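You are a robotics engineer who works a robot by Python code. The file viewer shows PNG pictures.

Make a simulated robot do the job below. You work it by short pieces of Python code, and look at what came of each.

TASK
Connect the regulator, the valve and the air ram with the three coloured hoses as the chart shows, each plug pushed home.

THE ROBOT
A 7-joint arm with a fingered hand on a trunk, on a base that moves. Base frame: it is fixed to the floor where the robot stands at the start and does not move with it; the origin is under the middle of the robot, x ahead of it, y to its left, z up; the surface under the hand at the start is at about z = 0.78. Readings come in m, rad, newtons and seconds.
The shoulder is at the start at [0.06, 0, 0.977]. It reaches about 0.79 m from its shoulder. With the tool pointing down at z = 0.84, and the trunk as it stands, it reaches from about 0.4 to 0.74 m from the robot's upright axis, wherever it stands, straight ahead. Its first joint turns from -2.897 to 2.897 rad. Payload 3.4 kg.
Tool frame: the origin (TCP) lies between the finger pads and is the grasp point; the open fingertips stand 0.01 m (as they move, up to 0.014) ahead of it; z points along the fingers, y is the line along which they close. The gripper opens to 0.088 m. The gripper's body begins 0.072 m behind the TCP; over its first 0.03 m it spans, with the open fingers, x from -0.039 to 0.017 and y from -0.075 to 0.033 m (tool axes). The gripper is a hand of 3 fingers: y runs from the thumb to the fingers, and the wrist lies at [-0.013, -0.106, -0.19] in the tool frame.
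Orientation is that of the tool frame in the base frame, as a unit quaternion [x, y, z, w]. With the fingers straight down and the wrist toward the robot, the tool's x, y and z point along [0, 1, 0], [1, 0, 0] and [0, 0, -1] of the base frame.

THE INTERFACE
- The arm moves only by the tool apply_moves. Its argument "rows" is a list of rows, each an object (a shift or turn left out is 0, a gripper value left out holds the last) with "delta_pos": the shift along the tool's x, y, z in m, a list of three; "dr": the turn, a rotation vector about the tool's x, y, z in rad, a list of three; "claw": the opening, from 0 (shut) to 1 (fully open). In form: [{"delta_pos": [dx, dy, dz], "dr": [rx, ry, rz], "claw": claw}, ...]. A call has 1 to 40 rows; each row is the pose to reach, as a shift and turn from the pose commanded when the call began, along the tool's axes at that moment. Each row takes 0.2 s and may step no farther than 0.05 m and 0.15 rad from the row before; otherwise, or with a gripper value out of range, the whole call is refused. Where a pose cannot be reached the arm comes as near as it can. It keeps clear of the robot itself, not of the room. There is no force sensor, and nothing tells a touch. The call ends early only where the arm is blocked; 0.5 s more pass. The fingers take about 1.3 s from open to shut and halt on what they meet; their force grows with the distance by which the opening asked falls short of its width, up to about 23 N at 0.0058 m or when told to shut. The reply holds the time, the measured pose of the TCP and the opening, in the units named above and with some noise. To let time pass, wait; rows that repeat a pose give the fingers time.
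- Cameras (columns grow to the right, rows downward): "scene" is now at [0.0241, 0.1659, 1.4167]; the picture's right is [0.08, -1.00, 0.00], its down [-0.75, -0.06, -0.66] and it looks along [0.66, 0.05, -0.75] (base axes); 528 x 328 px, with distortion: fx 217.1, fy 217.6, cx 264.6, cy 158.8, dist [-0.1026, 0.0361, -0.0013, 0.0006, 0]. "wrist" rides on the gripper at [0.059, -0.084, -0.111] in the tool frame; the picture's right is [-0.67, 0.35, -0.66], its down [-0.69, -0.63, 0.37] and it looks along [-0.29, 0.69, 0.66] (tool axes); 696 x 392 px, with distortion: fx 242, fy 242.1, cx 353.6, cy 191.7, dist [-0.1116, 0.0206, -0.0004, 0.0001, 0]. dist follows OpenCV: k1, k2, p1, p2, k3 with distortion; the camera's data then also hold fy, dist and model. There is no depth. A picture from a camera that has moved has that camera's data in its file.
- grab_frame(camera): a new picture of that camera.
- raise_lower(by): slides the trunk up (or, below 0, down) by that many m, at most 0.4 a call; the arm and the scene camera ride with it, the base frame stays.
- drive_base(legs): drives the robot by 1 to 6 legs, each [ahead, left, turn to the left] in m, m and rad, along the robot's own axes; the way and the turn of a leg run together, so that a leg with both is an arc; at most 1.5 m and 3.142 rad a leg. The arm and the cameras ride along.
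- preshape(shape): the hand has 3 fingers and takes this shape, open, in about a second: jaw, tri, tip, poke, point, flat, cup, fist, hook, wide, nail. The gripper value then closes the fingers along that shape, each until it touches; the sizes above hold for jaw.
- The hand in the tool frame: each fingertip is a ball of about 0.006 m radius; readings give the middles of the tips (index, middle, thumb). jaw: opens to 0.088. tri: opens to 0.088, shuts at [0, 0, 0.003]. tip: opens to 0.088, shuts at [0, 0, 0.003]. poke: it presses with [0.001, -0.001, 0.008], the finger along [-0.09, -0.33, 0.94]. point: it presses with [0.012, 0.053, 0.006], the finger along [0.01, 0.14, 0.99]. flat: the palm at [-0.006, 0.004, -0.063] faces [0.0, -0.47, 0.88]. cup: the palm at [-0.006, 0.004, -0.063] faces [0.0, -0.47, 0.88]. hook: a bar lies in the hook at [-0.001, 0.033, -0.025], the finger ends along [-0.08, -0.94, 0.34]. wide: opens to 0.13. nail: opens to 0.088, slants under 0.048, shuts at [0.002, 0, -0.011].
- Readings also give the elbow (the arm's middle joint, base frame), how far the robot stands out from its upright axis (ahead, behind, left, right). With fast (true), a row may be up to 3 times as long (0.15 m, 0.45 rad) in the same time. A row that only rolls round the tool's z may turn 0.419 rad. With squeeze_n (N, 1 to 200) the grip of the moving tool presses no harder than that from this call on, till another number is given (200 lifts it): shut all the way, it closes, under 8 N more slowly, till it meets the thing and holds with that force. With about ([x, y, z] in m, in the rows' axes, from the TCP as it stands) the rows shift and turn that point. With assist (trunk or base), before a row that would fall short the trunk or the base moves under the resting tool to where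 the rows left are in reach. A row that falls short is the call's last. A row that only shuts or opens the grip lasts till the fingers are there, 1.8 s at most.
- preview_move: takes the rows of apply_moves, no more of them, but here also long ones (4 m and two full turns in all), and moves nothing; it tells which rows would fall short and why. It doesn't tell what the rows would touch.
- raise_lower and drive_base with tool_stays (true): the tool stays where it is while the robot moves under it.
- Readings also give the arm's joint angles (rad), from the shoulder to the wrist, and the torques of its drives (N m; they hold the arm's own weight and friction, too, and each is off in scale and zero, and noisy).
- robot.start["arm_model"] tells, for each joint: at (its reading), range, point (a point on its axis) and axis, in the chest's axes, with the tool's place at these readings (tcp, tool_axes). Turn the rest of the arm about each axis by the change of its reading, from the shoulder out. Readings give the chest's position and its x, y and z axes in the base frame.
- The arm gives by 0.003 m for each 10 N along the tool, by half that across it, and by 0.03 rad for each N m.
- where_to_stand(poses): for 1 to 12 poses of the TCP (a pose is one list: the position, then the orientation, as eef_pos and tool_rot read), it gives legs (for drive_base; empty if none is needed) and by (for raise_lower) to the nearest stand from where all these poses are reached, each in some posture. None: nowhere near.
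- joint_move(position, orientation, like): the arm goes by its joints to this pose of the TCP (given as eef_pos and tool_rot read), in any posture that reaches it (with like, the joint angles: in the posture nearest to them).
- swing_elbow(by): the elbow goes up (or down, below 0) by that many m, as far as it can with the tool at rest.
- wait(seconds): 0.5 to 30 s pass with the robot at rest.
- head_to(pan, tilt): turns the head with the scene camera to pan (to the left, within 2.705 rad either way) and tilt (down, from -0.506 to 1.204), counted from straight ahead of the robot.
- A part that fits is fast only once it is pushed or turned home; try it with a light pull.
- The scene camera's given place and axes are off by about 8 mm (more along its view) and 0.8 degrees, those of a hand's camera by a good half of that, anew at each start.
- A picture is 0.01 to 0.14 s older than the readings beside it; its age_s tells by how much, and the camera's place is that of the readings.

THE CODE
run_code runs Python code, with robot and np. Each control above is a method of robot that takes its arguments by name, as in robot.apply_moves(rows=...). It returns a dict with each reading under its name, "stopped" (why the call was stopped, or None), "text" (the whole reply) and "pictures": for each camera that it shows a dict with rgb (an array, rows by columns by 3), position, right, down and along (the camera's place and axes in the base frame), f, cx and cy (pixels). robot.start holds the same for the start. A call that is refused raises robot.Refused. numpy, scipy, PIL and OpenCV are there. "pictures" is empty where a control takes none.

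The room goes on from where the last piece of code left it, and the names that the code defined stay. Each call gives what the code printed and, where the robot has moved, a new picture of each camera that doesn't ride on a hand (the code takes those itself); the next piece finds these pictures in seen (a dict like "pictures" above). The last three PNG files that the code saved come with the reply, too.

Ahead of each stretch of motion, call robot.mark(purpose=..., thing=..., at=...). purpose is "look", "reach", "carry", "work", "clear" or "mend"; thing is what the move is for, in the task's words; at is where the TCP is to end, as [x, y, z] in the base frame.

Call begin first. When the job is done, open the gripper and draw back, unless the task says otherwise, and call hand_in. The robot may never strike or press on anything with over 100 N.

Request:
begin()

```text
The code runs in /workdir/runs/start0.
clock: 0.0
eef_pos: [0.4649, 0.0261, 1.2113]
tool_rot: [0.708, 0.706, 0.0, 0.001]
finger_gap: 0.0876
shape: jaw
fingertips: [[0.0047, 0.0493, 0.0024], [-0.0087, 0.049, 0.0025], [0.0004, -0.05, 0.0008]]
joint angles: [-0.084, -0.005, -0.042, 1.136, -0.026, 1.367, 0.038]
joint torques: [0.28, -6.16, -0.04, -4.3, 0.13, -0.44, 0.08]
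elbow: [0.0937, -0.001, 1.2404]
trunk travel left (down, up): [-0.45, 0.14]
robot x, y, heading: [0.0019, 0.0001, 0.003]
stands out: [0.528, 0.245, 0.24, 0.236]
chest position: [0.0007, 0.0006, 0.9771]
chest axes: [[1.0, 0.0, 0.0005], [0.0, 1.0, -0.0006], [-0.0005, 0.0006, 1.0]]
head pan, tilt: [0.082, 0.852]
at 0 s; pictures: scene
```

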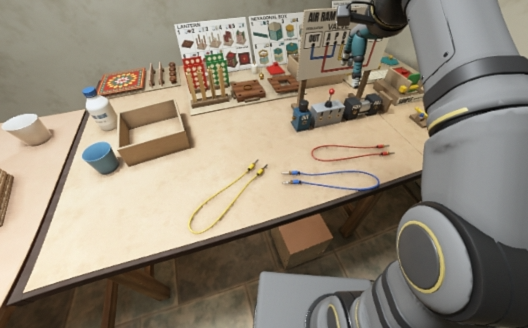

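```python
import numpy as np, cv2
from PIL import Image
print(robot.start.keys())
print(robot.start['arm_model'])
r=robot.grab_frame(camera='scene'); print(r.keys()); 
p=r['pictures']['scene']; print({k:v for k,v in p.items() if k!='rgb'})
Image.fromarray(p['rgb']).resize((528*3,328*3),Image.LANCZOS).save('s.png')
r=robot.grab_frame(camera='wrist')
w=r['pictures']['wrist']; print({k:v for k,v in w.items() if k!='rgb'})
Image.fromarray(w['rgb']).resize((696*2,392*2),Image.LANCZOS).save('w.png')
```

```text
dict_keys(['stopped', 'text', 'clock', 'eef_pos', 'tool_rot', 'finger_gap', 'shape', 'fingertips', 'joint angles', 'joint torques', 'elbow', 'trunk travel left (down, up)', 'robot x, y, heading', 'stands out', 'chest position', 'chest axes', 'head pan, tilt', 'pictures', 'arm_model'])
{'at': [-0.08395, -0.00524, -0.04154, 1.13569, -0.02618, 1.36589, 0.0391], 'range': [[-2.86234, 2.86234], [-1.46608, 2.05949], [-2.56563, 2.56563], [0.03491, 2.56563], [-2.86234, 2.86234], [-2.00713, 2.00713], [-3.00197, 3.00197]], 'point': [[0.0604, -0.0005, -0.1532], [0.0604, -0.0006, 0.0003], [0.0601, -0.0006, 0.0784], [0.0934, 0.0006, 0.2609], [0.1687, 0.0038, 0.3342], [0.3596, 0.0118, 0.4242], [0.4017, 0.0118, 0.3682]], 'axis': [[-0.0005, 0.0006, -1.0], [-0.0838, 0.9965, 0.0006], [-0.0048, -0.001, 1.0], [-0.0423, 0.9991, 0.0008], [0.904, 0.0379, 0.4259], [-0.0311, 0.9993, -0.0229], [0.6014, 0.0004, -0.7989]], 'slides': [False, False, False, False, False, False, False], 'tcp': [0.4654, 0.0245, 0.2343], 'tool_axes': [[0.0001, 1.0, 0.0005], [1.0, -0.0001, -0.0005], [-0.0005, 0.0005, -1.0]]}
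dict_keys(['stopped', 'text', 'taken', 'pictures'])
{'position': array([0.0241, 0.1659, 1.4167]), 'right': array([ 8.270e-02, -9.966e-01,  6.000e-04]), 'down': array([-0.7493, -0.0626, -0.6593]), 'along': array([ 0.657 ,  0.0541, -0.7519]), 'f': 217.1, 'cx': 264.6, 'cy': 158.8, 'fy': 217.6, 'dist': array([-0.1026,  0.0361, -0.0013,  0.0006,  0.    ]), 'model': 'radial', 'age_s': 0.106}
{'position': array([0.3796, 0.083 , 1.3212]), 'right': array([ 0.3483, -0.6689,  0.6567]), 'down': array([-0.6299, -0.6859, -0.3645]), 'along': array([ 0.6942, -0.2867, -0.6603]), 'f': 242.0, 'cx': 353.6, 'cy': 191.7, 'fy': 242.1, 'dist': array([-1.116e-01,  2.060e-02, -4.000e-04,  1.000e-04,  0.000e+00]), 'model': 'radial', 'age_s': 0.109}
at 0 s; pictures: s.png, w.png
```

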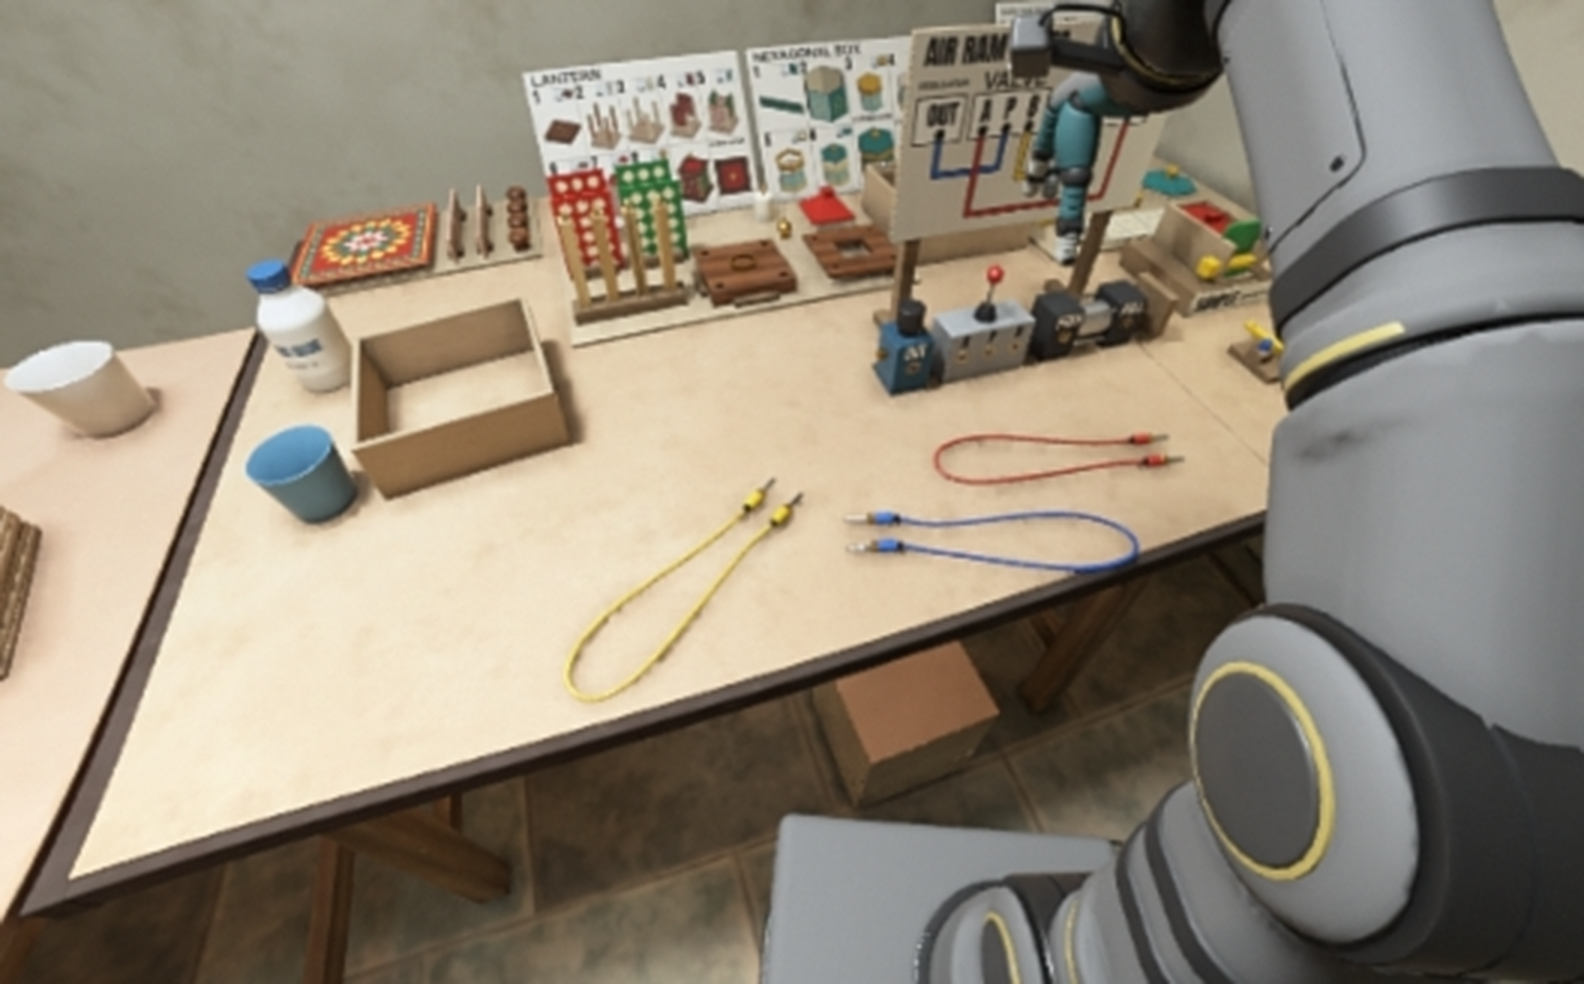

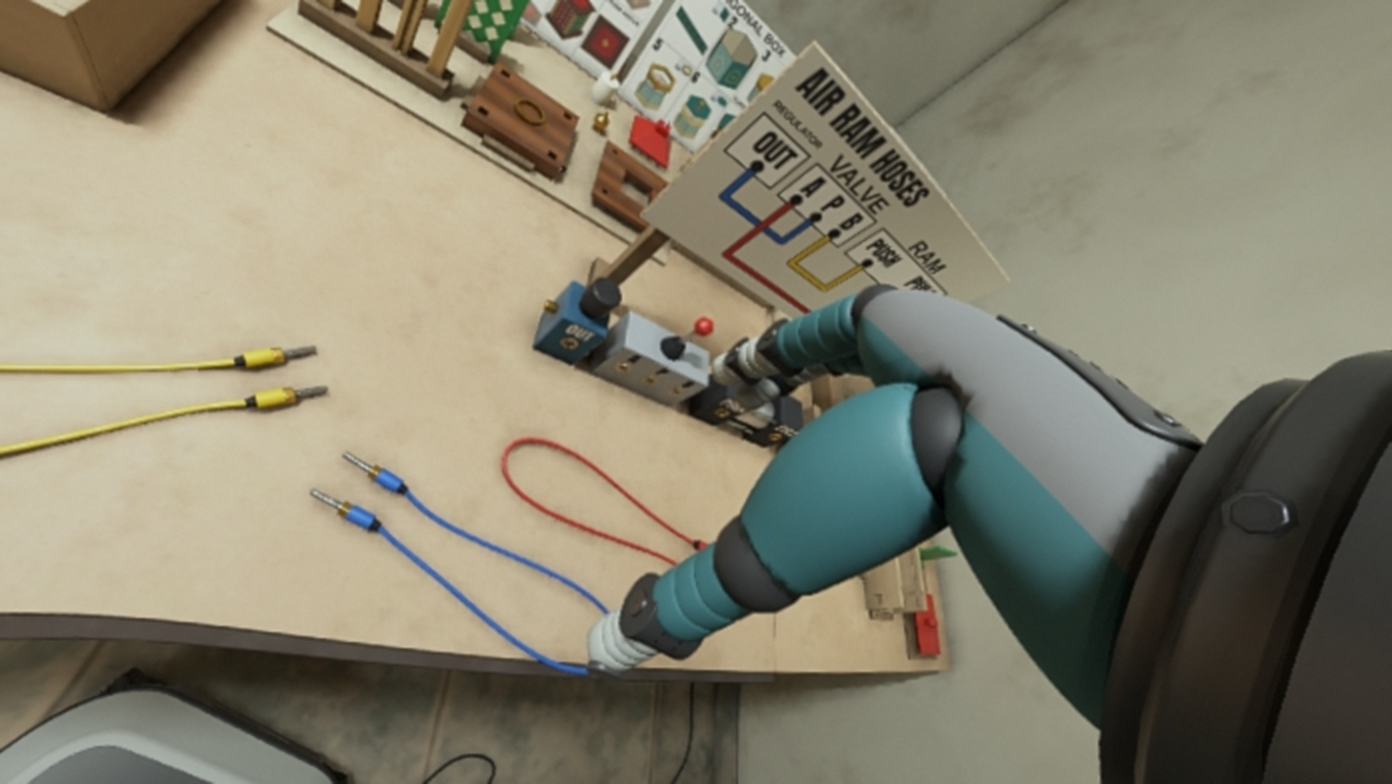

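```python
from scipy.spatial.transform import Rotation as Rot
np.set_printoptions(precision=4,suppress=True)
def K(p): return np.array([[p['f'],0,p['cx']],[0,p['fy'],p['cy']],[0,0,1.]])
def Rc(p):
    M=np.array([p['right'],p['down'],p['along']],float).T
    u,s,vt=np.linalg.svd(M); return u@vt
def ray(p,u,v):
    n=cv2.undistortPointsIter(np.array([[[u,v]]],float),K(p),np.array(p['dist'],float),None,None,(3,100,1e-10))[0,0]
    d=Rc(p)@np.array([n[0],n[1],1.]); return np.array(p['position'],float),d/np.linalg.norm(d)
def onz(p,u,v,z):
    o,d=ray(p,u,v); return o+d*(z-o[2])/d[2]
def proj(p,X):
    X=np.atleast_2d(np.array(X,float)); Xc=(X-p['position'])@Rc(p)
    return cv2.projectPoints(Xc,np.zeros(3),np.zeros(3),K(p),np.array(p['dist'],float))[0][:,0].squeeze()
def tri(obs):
    A=np.zeros((3,3));b=np.zeros(3);rs=[]
    for p,u,v in obs:
        o,d=ray(p,u,v);M=np.eye(3)-np.outer(d,d);A+=M;b+=M@o;rs.append((o,M))
    X=np.linalg.solve(A,b); return X,[round(float(np.linalg.norm(M@(X-o))),4) for o,M in rs]
def grab(cam,n=4):
    ps=[robot.grab_frame(camera=cam)['pictures'][cam] for i in range(n)]
    p=dict(ps[-1]); p['rgb']=np.mean([q['rgb'].astype(float) for q in ps],0).round().astype(np.uint8)
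    for k in ['position','right','down','along']: p[k]=np.mean([q[k] for q in ps],0)
    return p
def zoom(p,x0,y0,x1,y1,name,s=None,pts=None,step=10,gain=1.0):
    x0,y0,x1,y1=[int(round(a)) for a in (x0,y0,x1,y1)]
    H,W=p['rgb'].shape[:2]; x0=max(x0,0);y0=max(y0,0);x1=min(x1,W);y1=min(y1,H)
    if s is None: s=max(1,int(min(1400/(x1-x0),1000/(y1-y0))))
    im=cv2.resize(p['rgb'][y0:y1,x0:x1],None,fx=s,fy=s,interpolation=cv2.INTER_CUBIC)
    if gain!=1: im=(255*(im/255.)**(1/gain)).astype(np.uint8)
    im=im.copy()
    for x in range((x0//step+1)*step,x1,step):
        X=int((x-x0+.5)*s); cv2.line(im,(X,0),(X,8),(255,0,255),1); cv2.putText(im,str(x),(X-12,20),0,.4,(255,0,255),1)
    for y in range((y0//step+1)*step,y1,step):
        Y=int((y-y0+.5)*s); cv2.line(im,(0,Y),(8,Y),(255,0,255),1); cv2.putText(im,str(y),(10,Y+4),0,.4,(255,0,255),1)
    if pts is not None:
        for u,v in np.atleast_2d(pts):
            cv2.drawMarker(im,(int((u-x0+.5)*s),int((v-y0+.5)*s)),(0,255,0),cv2.MARKER_CROSS,9,1)
    Image.fromarray(im).save(name); print(name,'origin',x0,y0,'scale',s)
S0=grab('scene',6); W0=grab('wrist',6)
zoom(S0,280,75,400,140,'a.png')
zoom(W0,255,130,415,235,'b.png')
zoom(S0,235,130,405,200,'c.png')
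```

```text
a.png origin 280 75 scale 11
b.png origin 255 130 scale 8
c.png origin 235 130 scale 8
at 0 s; pictures: a.png, b.png, c.png
```

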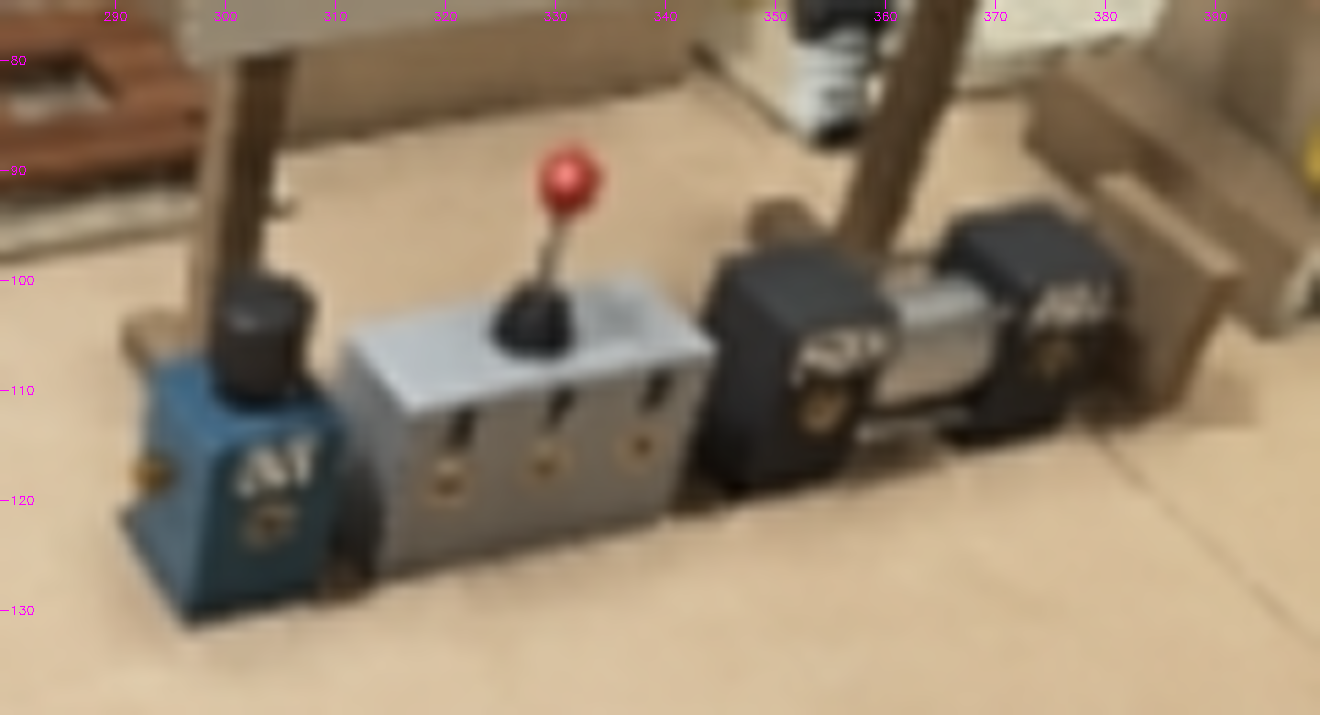

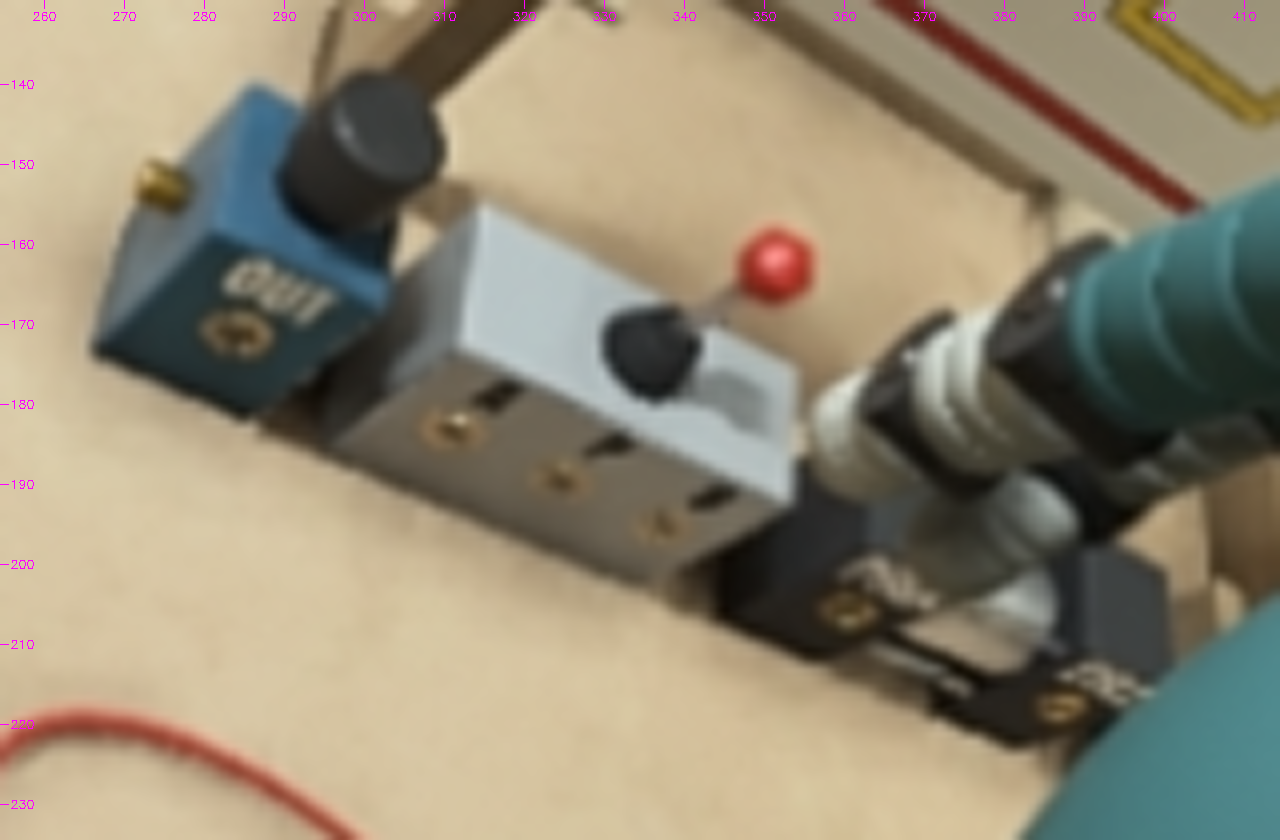

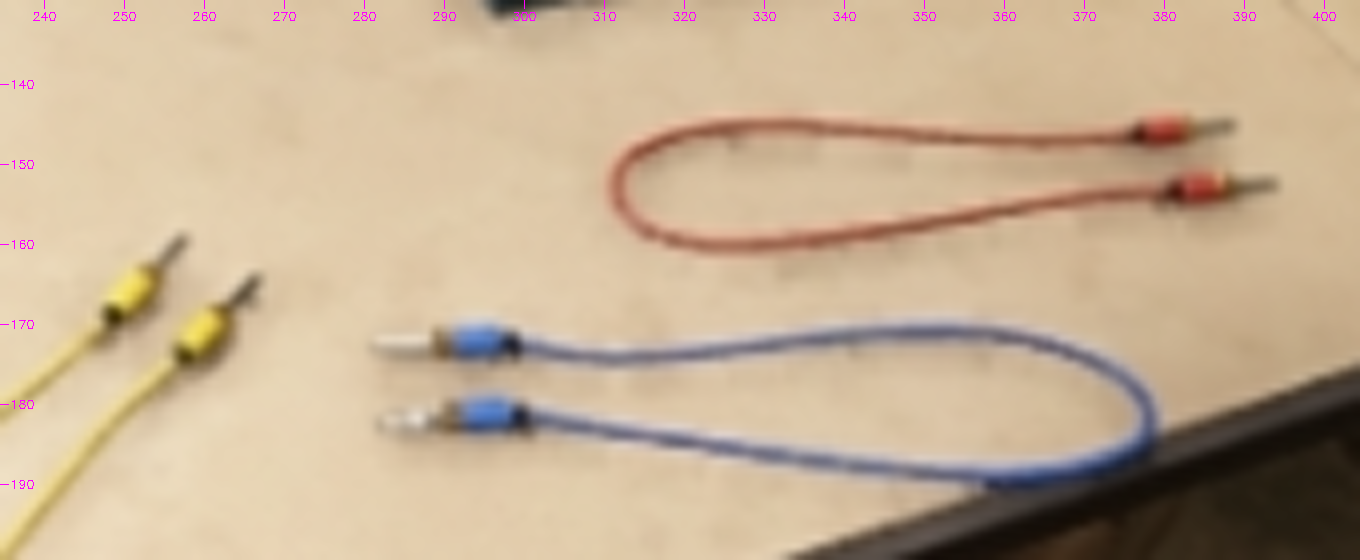

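```python
def px(o,s,X,Y): return (o[0]+X/s-.5,o[1]+Y/s-.5)
ps={'OUT':((268,526),(237,333)),'A':((447,479),(453,428)),'P':((546,464),(561,479)),'B':((641,447),(662,523)),'PUSH':((822,408),(848,609)),'PULL':((1054,356),(1061,706)),
'ball':((568,179),(777,265)),'c1':((190,628),(92,352)),'c2':((412,412),(462,345)),'c3':((712,348),(792,502)),'c4':((380,578),(325,446)),'c5':((668,521),(660,587))}
obs0={}
for k,(a,b) in ps.items():
    obs0[k]=[(S0,*px((280,75),11,*a)),(W0,*px((255,130),8,*b))]
    print(k,*tri(obs0[k]))
zoom(W0,100,160,230,275,'b.png')
zoom(W0,330,10,510,170,'a.png')
zoom(S0,290,0,400,90,'c.png')
```

```text
OUT [0.7818 0.0587 0.81  ] [0.0035, 0.0035]
A [ 0.8181 -0.0164  0.81  ] [0.0029, 0.0029]
P [ 0.8466 -0.0623  0.7989] [0.0034, 0.0034]
B [ 0.8779 -0.1094  0.7872] [0.0038, 0.0038]
PUSH [ 0.9285 -0.203   0.7772] [0.0022, 0.0022]
PULL [ 0.9889 -0.328   0.7725] [0.0014, 0.0014]
ball [ 0.8864 -0.052   0.9098] [0.0036, 0.0036]
c1 [0.7663 0.0863 0.7682] [0.0044, 0.0044]
c2 [0.8196 0.0038 0.8414] [0.0035, 0.0035]
c3 [ 0.8992 -0.1354  0.8252] [0.0023, 0.0023]
c4 [0.8079 0.006  0.7651] [0.0048, 0.0048]
c5 [ 0.9128 -0.1454  0.7206] [0.0018, 0.0018]
b.png origin 100 160 scale 8
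a.png origin 330 10 scale 6
c.png origin 290 0 scale 11
at 0 s; pictures: b.png, a.png, c.png
```

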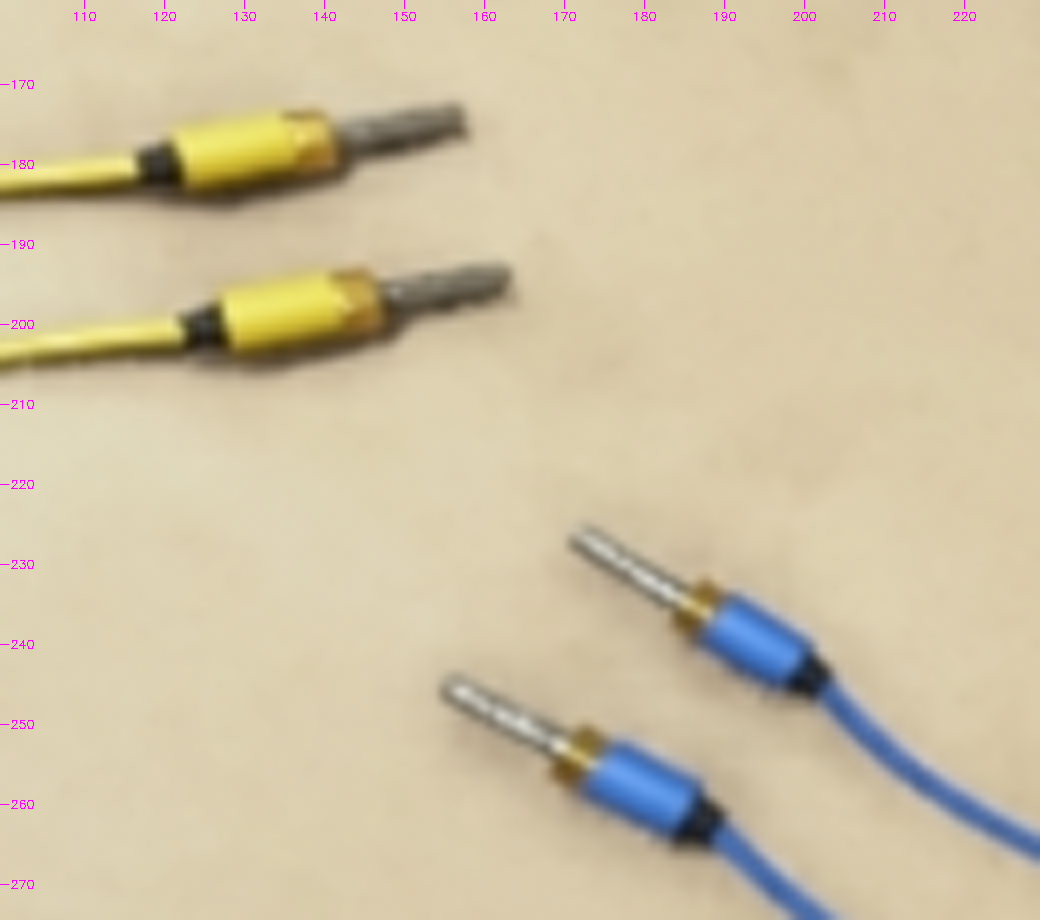

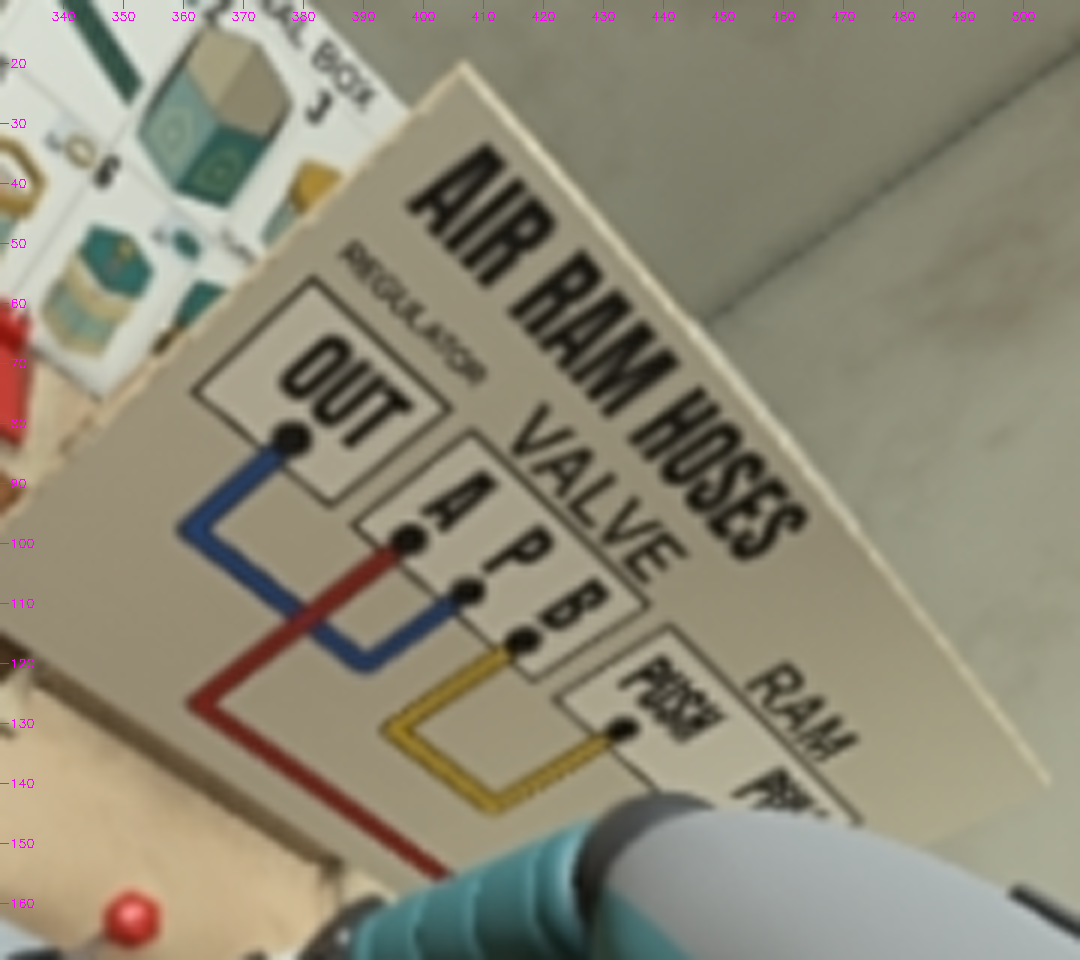

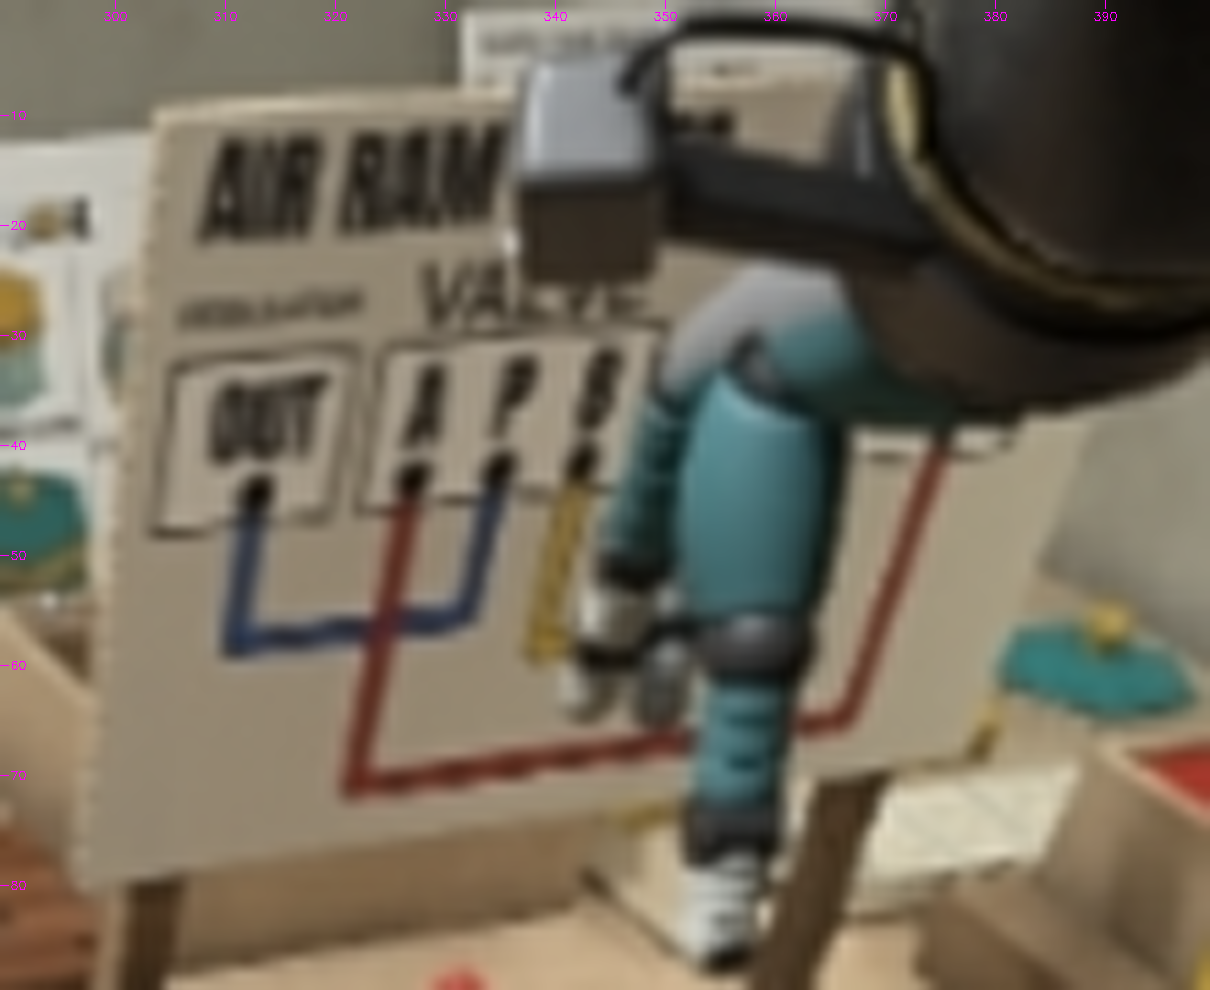

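```python
pl={'y1tip':((186,236),(465,120)),'y1back':((112,316),(140,165)),'y2tip':((260,276),(511,280)),'y2back':((183,357),(181,332)),
'b1tip':((372,345),(575,533)),'b1back':((520,345),(824,685)),'b2tip':((378,422),(445,682)),'b2back':((529,417),(720,832))}
for k,(a,b) in pl.items():
    obs0[k]=[(S0,*px((235,130),8,*a)),(W0,*px((100,160),8,*b))]
    print(k,*tri(obs0[k]),[onz(*o,0.788) for o in obs0[k]])
for k in ['c1','c4','c5']: print(k,[onz(*o,0.78) for o in obs0[k]])
for k in ['OUT','A','P','B','PUSH','PULL']: print(k,[onz(*o,0.83) for o in obs0[k]])
for k,a in {'r1tip':(1235,125),'r1back':(1130,133),'r2tip':(1277,184),'r2back':(1167,191),'rloop':(618,185),'bloop':(1152,420)}.items():
    print(k,onz(S0,*px((235,130),8,*a),0.788))
for a in [(25,292),(150,262),(280,222),(420,172),(86,112)]: print(a,onz(S0,*a,0.78))
# top-down ortho
def ortho(p,z,x0,x1,y0,y1,res=0.001):
    xs=np.arange(x1,x0,-res); ys=np.arange(y1,y0,-res)
    X,Y=np.meshgrid(xs,ys,indexing='ij'); P=np.stack([X,Y,np.full_like(X,z)],-1).reshape(-1,3)
    uv=proj(p,P).reshape(X.shape+(2,)).astype(np.float32)
    im=cv2.remap(p['rgb'],uv[...,0],uv[...,1],cv2.INTER_CUBIC).copy()
    st=0.1 if x1-x0>0.35 else 0.02
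    for x in np.arange(np.ceil(x0/st)*st,x1,st):
        r=int((x1-x)/res); cv2.line(im,(0,r),(12,r),(255,0,255),1); cv2.putText(im,'%.2f'%x,(14,r+4),0,.4,(255,0,255),1)
    for y in np.arange(np.ceil(y0/st)*st,y1,st):
        c=int((y1-y)/res); cv2.line(im,(c,0),(c,12),(255,0,255),1); cv2.putText(im,'%.2f'%y,(c-14,24),0,.4,(255,0,255),1)
    return im
Image.fromarray(ortho(S0,0.78,0.1,1.1,-0.6,0.7)).save('a.png')
Image.fromarray(ortho(W0,0.78,0.1,1.1,-0.6,0.7)).save('b.png')
```

```text
y1tip [0.5741 0.2384 0.7841] [0.0007, 0.0007] [array([0.5703, 0.2373, 0.788 ]), array([0.573 , 0.2379, 0.788 ])]
y1back [0.5132 0.2667 0.7962] [0.0017, 0.0017] [array([0.5186, 0.2664, 0.788 ]), array([0.516 , 0.2713, 0.788 ])]
y2tip [0.5518 0.2009 0.7843] [0.0008, 0.0008] [array([0.5483, 0.1999, 0.788 ]), array([0.551 , 0.2009, 0.788 ])]
y2back [0.4922 0.2319 0.7967] [0.0018, 0.0018] [array([0.4977, 0.2312, 0.788 ]), array([0.4947, 0.2362, 0.788 ])]
b1tip [0.5167 0.1464 0.7819] [0.0007, 0.0007] [array([0.5117, 0.1459, 0.788 ]), array([0.5154, 0.1464, 0.788 ])]
b1back [0.5269 0.0783 0.7763] [0.0017, 0.0017] [array([0.5172, 0.0783, 0.788 ]), array([0.5241, 0.08  , 0.788 ])]
b2tip [0.4739 0.1419 0.7816] [0.0004, 0.0004] [array([0.4692, 0.1418, 0.788 ]), array([0.4728, 0.1415, 0.788 ])]
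b2back [0.4854 0.0739 0.7768] [0.0003, 0.0003] [array([0.4772, 0.0752, 0.788 ]), array([0.4833, 0.0744, 0.788 ])]
c1 [array([0.7504, 0.0839, 0.78  ]), array([0.76  , 0.0902, 0.78  ])]
c4 [array([0.7882, 0.0053, 0.78  ]), array([0.798 , 0.0125, 0.78  ])]
c5 [array([ 0.8371, -0.1206,  0.78  ]), array([ 0.8601, -0.1212,  0.78  ])]
OUT [array([0.7551, 0.0592, 0.83  ]), array([0.7676, 0.0627, 0.83  ])]
A [array([ 0.7911, -0.0131,  0.83  ]), array([ 0.8017, -0.0098,  0.83  ])]
P [array([ 0.8047, -0.054 ,  0.83  ]), array([ 0.8194, -0.0505,  0.83  ])]
B [array([ 0.8199, -0.0943,  0.83  ]), array([ 0.8382, -0.0904,  0.83  ])]
PUSH [array([ 0.8546, -0.1748,  0.83  ]), array([ 0.8748, -0.173 ,  0.83  ])]
PULL [array([ 0.9038, -0.2855,  0.83  ]), array([ 0.9243, -0.2834,  0.83  ])]
r1tip [ 0.6927 -0.3042  0.788 ]
r1back [ 0.6815 -0.2447  0.788 ]
r2tip [ 0.6511 -0.3139  0.788 ]
r2back [ 0.6411 -0.2535  0.788 ]
rloop [0.6214 0.0274 0.788 ]
bloop [ 0.4965 -0.2081  0.788 ]
(25, 292) [0.0584 0.8069 0.78  ]
(150, 262) [0.1639 0.505  0.78  ]
(280, 222) [0.3225 0.1419 0.78  ]
(420, 172) [ 0.5621 -0.3932  0.78  ]
(86, 112) [0.8225 1.161  0.78  ]
at 0 s; pictures: a.png, b.png
```

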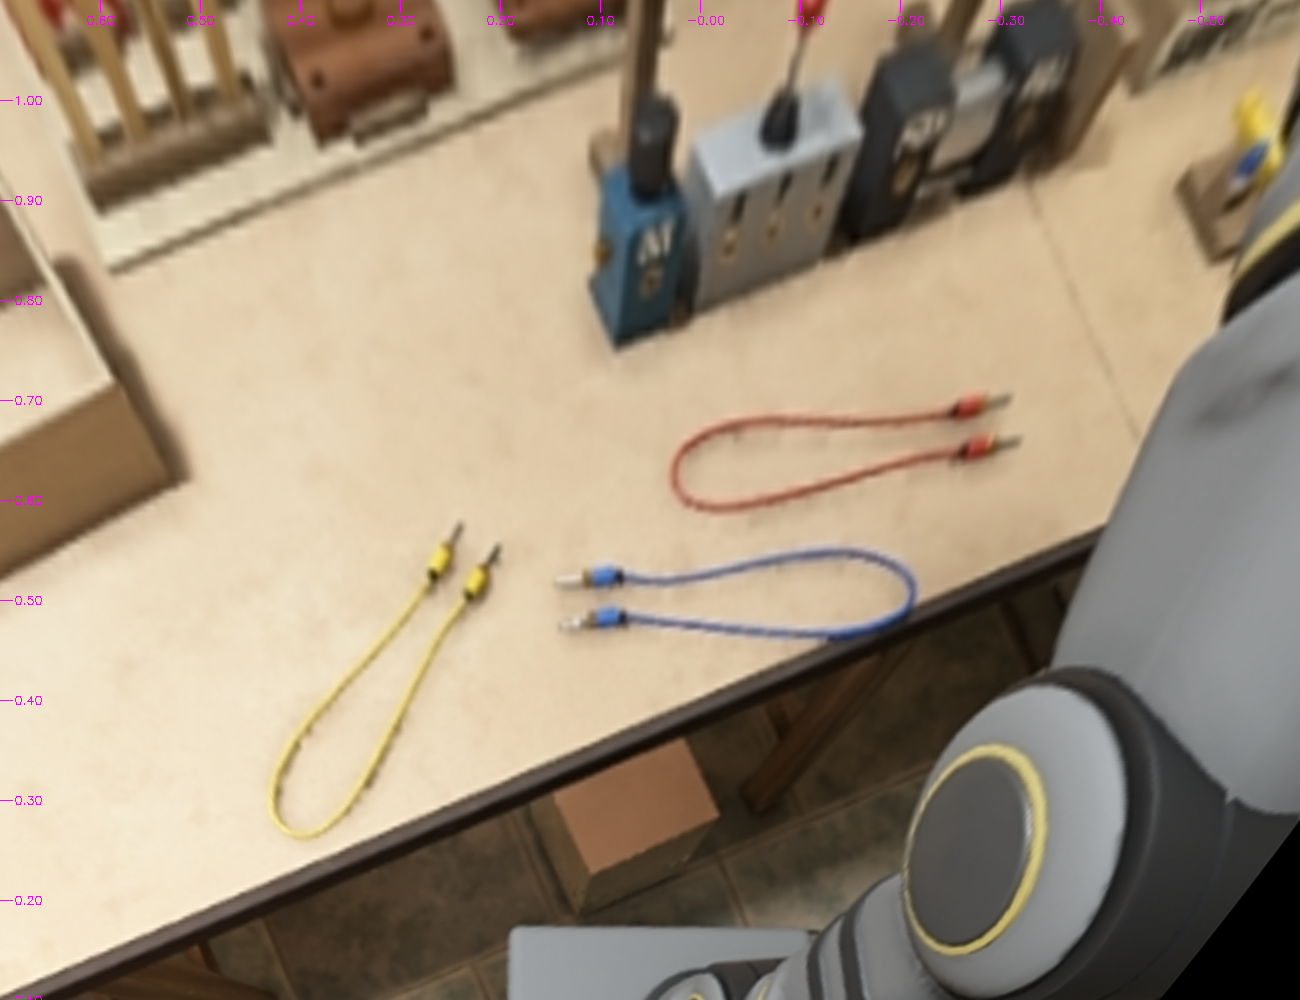

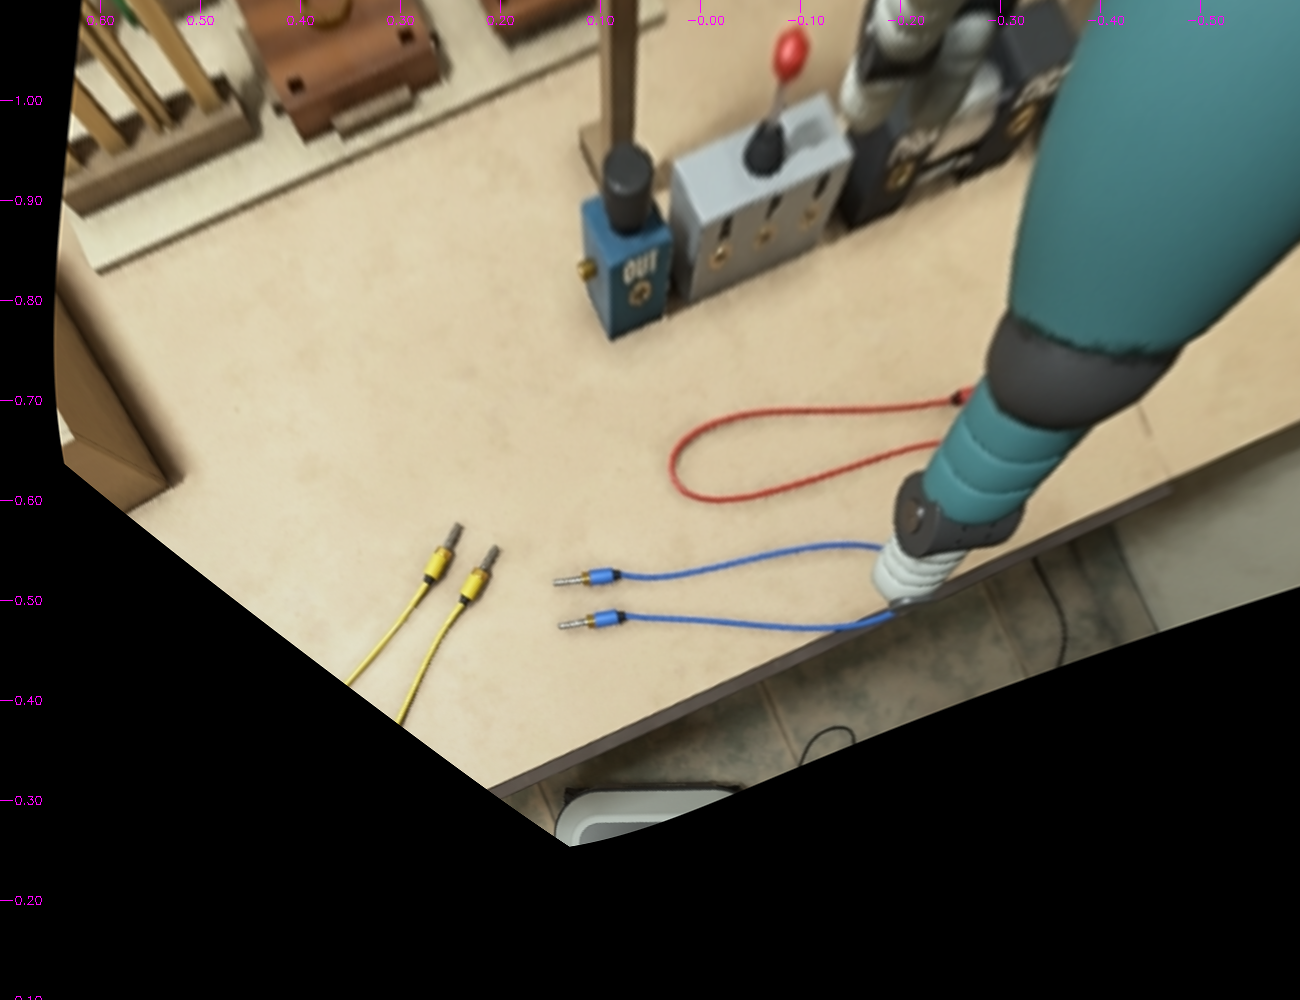

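```python
import time
TH=np.radians(24.3); N=np.array([np.cos(TH),np.sin(TH),0]); T=np.array([-np.sin(TH),np.cos(TH),0]); Z=np.array([0,0,1.])
B2T=np.array([N,T,Z])
def uvz(X): return B2T@np.array(X)
def xyz(u,v,z): return B2T.T@np.array([u,v,z])
for k,a in {'boxbot1':(862,805),'boxbot2':(985,760),'leg':(1035,708),'leg2':(500,893),'leg3':(1240,600)}.items():
    print(k,uvz(onz(S0,a[0]/3,a[1]/3,0)))
for h in (0.1,0.15,0.2):
    print(h,[uvz(onz(S0,a[0]/3,a[1]/3,h)) for a in [(872,762),(998,712),(958,645)]])
for h in (0.25,0.3,0.35): print('base corner',h,onz(S0,785/3,817/3,h),onz(S0,1110/3,842/3,h))
for a in [(25,292),(150,262),(280,222),(420,172)]: print(a,uvz(onz(S0,*a,0.78)))
AM=robot.start['arm_model']
q0=np.array(AM['at']);PT=np.array(AM['point']);AX=np.array(AM['axis']);AX/=np.linalg.norm(AX,axis=1)[:,None];RG=np.array(AM['range'])
print(AM['tool_axes'])
def fk(q):
    R=np.eye(3);t=np.zeros(3);pts=[]
    for i in range(7):
        pts.append(R@PT[i]+t)
        Ri=Rot.from_rotvec(AX[i]*(q[i]-q0[i])).as_matrix(); ti=PT[i]-Ri@PT[i]
        t=R@ti+t; R=R@Ri
    return R@np.array(AM['tcp'])+t, R@np.array(AM['tool_axes']).T, np.array(pts)
from scipy.optimize import least_squares
def ik(p,R,base,zc=0.977,qs=None):
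    Rb=Rot.from_euler('z',base[2]).as_matrix(); pl=Rb.T@(p-np.array([base[0],base[1],zc])); Rl=Rb.T@R
    qs=q0 if qs is None else qs
    def f(q):
        a,b,_=fk(q); return np.r_[(a-pl)*10,Rot.from_matrix(b@Rl.T).as_rotvec()*2,0.01*(q-qs)]
    s=least_squares(f,np.clip(qs,RG[:,0]+.06,RG[:,1]-.06),bounds=(RG[:,0]+.05,RG[:,1]-.05))
    return s.x,np.linalg.norm(s.fun[:6])/10
def Rdown(xdir):
    x=np.array([xdir[0],xdir[1],0.]);x/=np.linalg.norm(x); z=-Z; return np.array([x,np.cross(z,x),z]).T
poses={'r1':(np.array([0.69,-0.265,0.792]),Rdown([-0.18,0.98])),'A':(xyz(0.706,-0.34,0.83),Rdown(-N)),'r2':(np.array([0.65,-0.275,0.792]),Rdown([-0.18,0.98])),'PULL':(xyz(0.706,-0.64,0.83),Rdown(-N)),
'b1':(np.array([0.52,0.1,0.792]),Rdown([0.1,-0.99])),'P':(xyz(0.706,-0.384,0.83),Rdown(-N)),'OUT':(xyz(0.706,-0.26,0.83),Rdown(-N)),'y2':(np.array([0.51,0.225,0.792]),Rdown([-0.87,0.49])),'PUSH':(xyz(0.706,-0.52,0.83),Rdown(-N))}
def P7(p,R): return list(map(float,np.r_[p,Rot.from_matrix(R).as_quat()]))
print(robot.where_to_stand(poses=[P7(*poses[k]) for k in poses])['text'])
print(robot.where_to_stand(poses=[P7(*poses[k]) for k in ['r1','A','PULL']])['text'])
zoom(S0,200,180,440,328,'a.png',gain=1.6)
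zoom(W0,0,290,420,392,'b.png',gain=1.6,step=20)
```

```text
boxbot1 [ 0.373  -0.1078  0.    ]
boxbot2 [ 0.3653 -0.3908  0.    ]
leg [ 0.4264 -0.555   0.    ]
leg2 [0.4467 0.6137 0.    ]
leg3 [ 0.4752 -1.2181  0.    ]
0.1 [array([ 0.4211, -0.1407,  0.1   ]), array([ 0.4231, -0.4281,  0.1   ]), array([ 0.5886, -0.4227,  0.1   ])]
0.15 [array([ 0.4085, -0.13  ,  0.15  ]), array([ 0.4105, -0.4064,  0.15  ]), array([ 0.5697, -0.4013,  0.15  ])]
0.2 [array([ 0.396 , -0.1193,  0.2   ]), array([ 0.3978, -0.3848,  0.2   ]), array([ 0.5508, -0.3799,  0.2   ])]
base corner 0.25 [0.2914 0.2023 0.25  ] [ 0.2868 -0.337   0.25  ]
base corner 0.3 [0.2799 0.2007 0.3   ] [ 0.2756 -0.3155  0.3   ]
base corner 0.35 [0.2684 0.1992 0.35  ] [ 0.2643 -0.2939  0.35  ]
(25, 292) [0.3852 0.7114 0.78  ]
(150, 262) [0.3572 0.3928 0.78  ]
(280, 222) [ 0.3524 -0.0034  0.78  ]
(420, 172) [ 0.3505 -0.5897  0.78  ]
[[0.0001, 1.0, 0.0005], [1.0, -0.0001, -0.0005], [-0.0005, 0.0005, -1.0]]
legs: None
by: None
legs: None
by: None
a.png origin 200 180 scale 5
b.png origin 0 290 scale 3
at 0 s; pictures: scene, a.png, b.png
```

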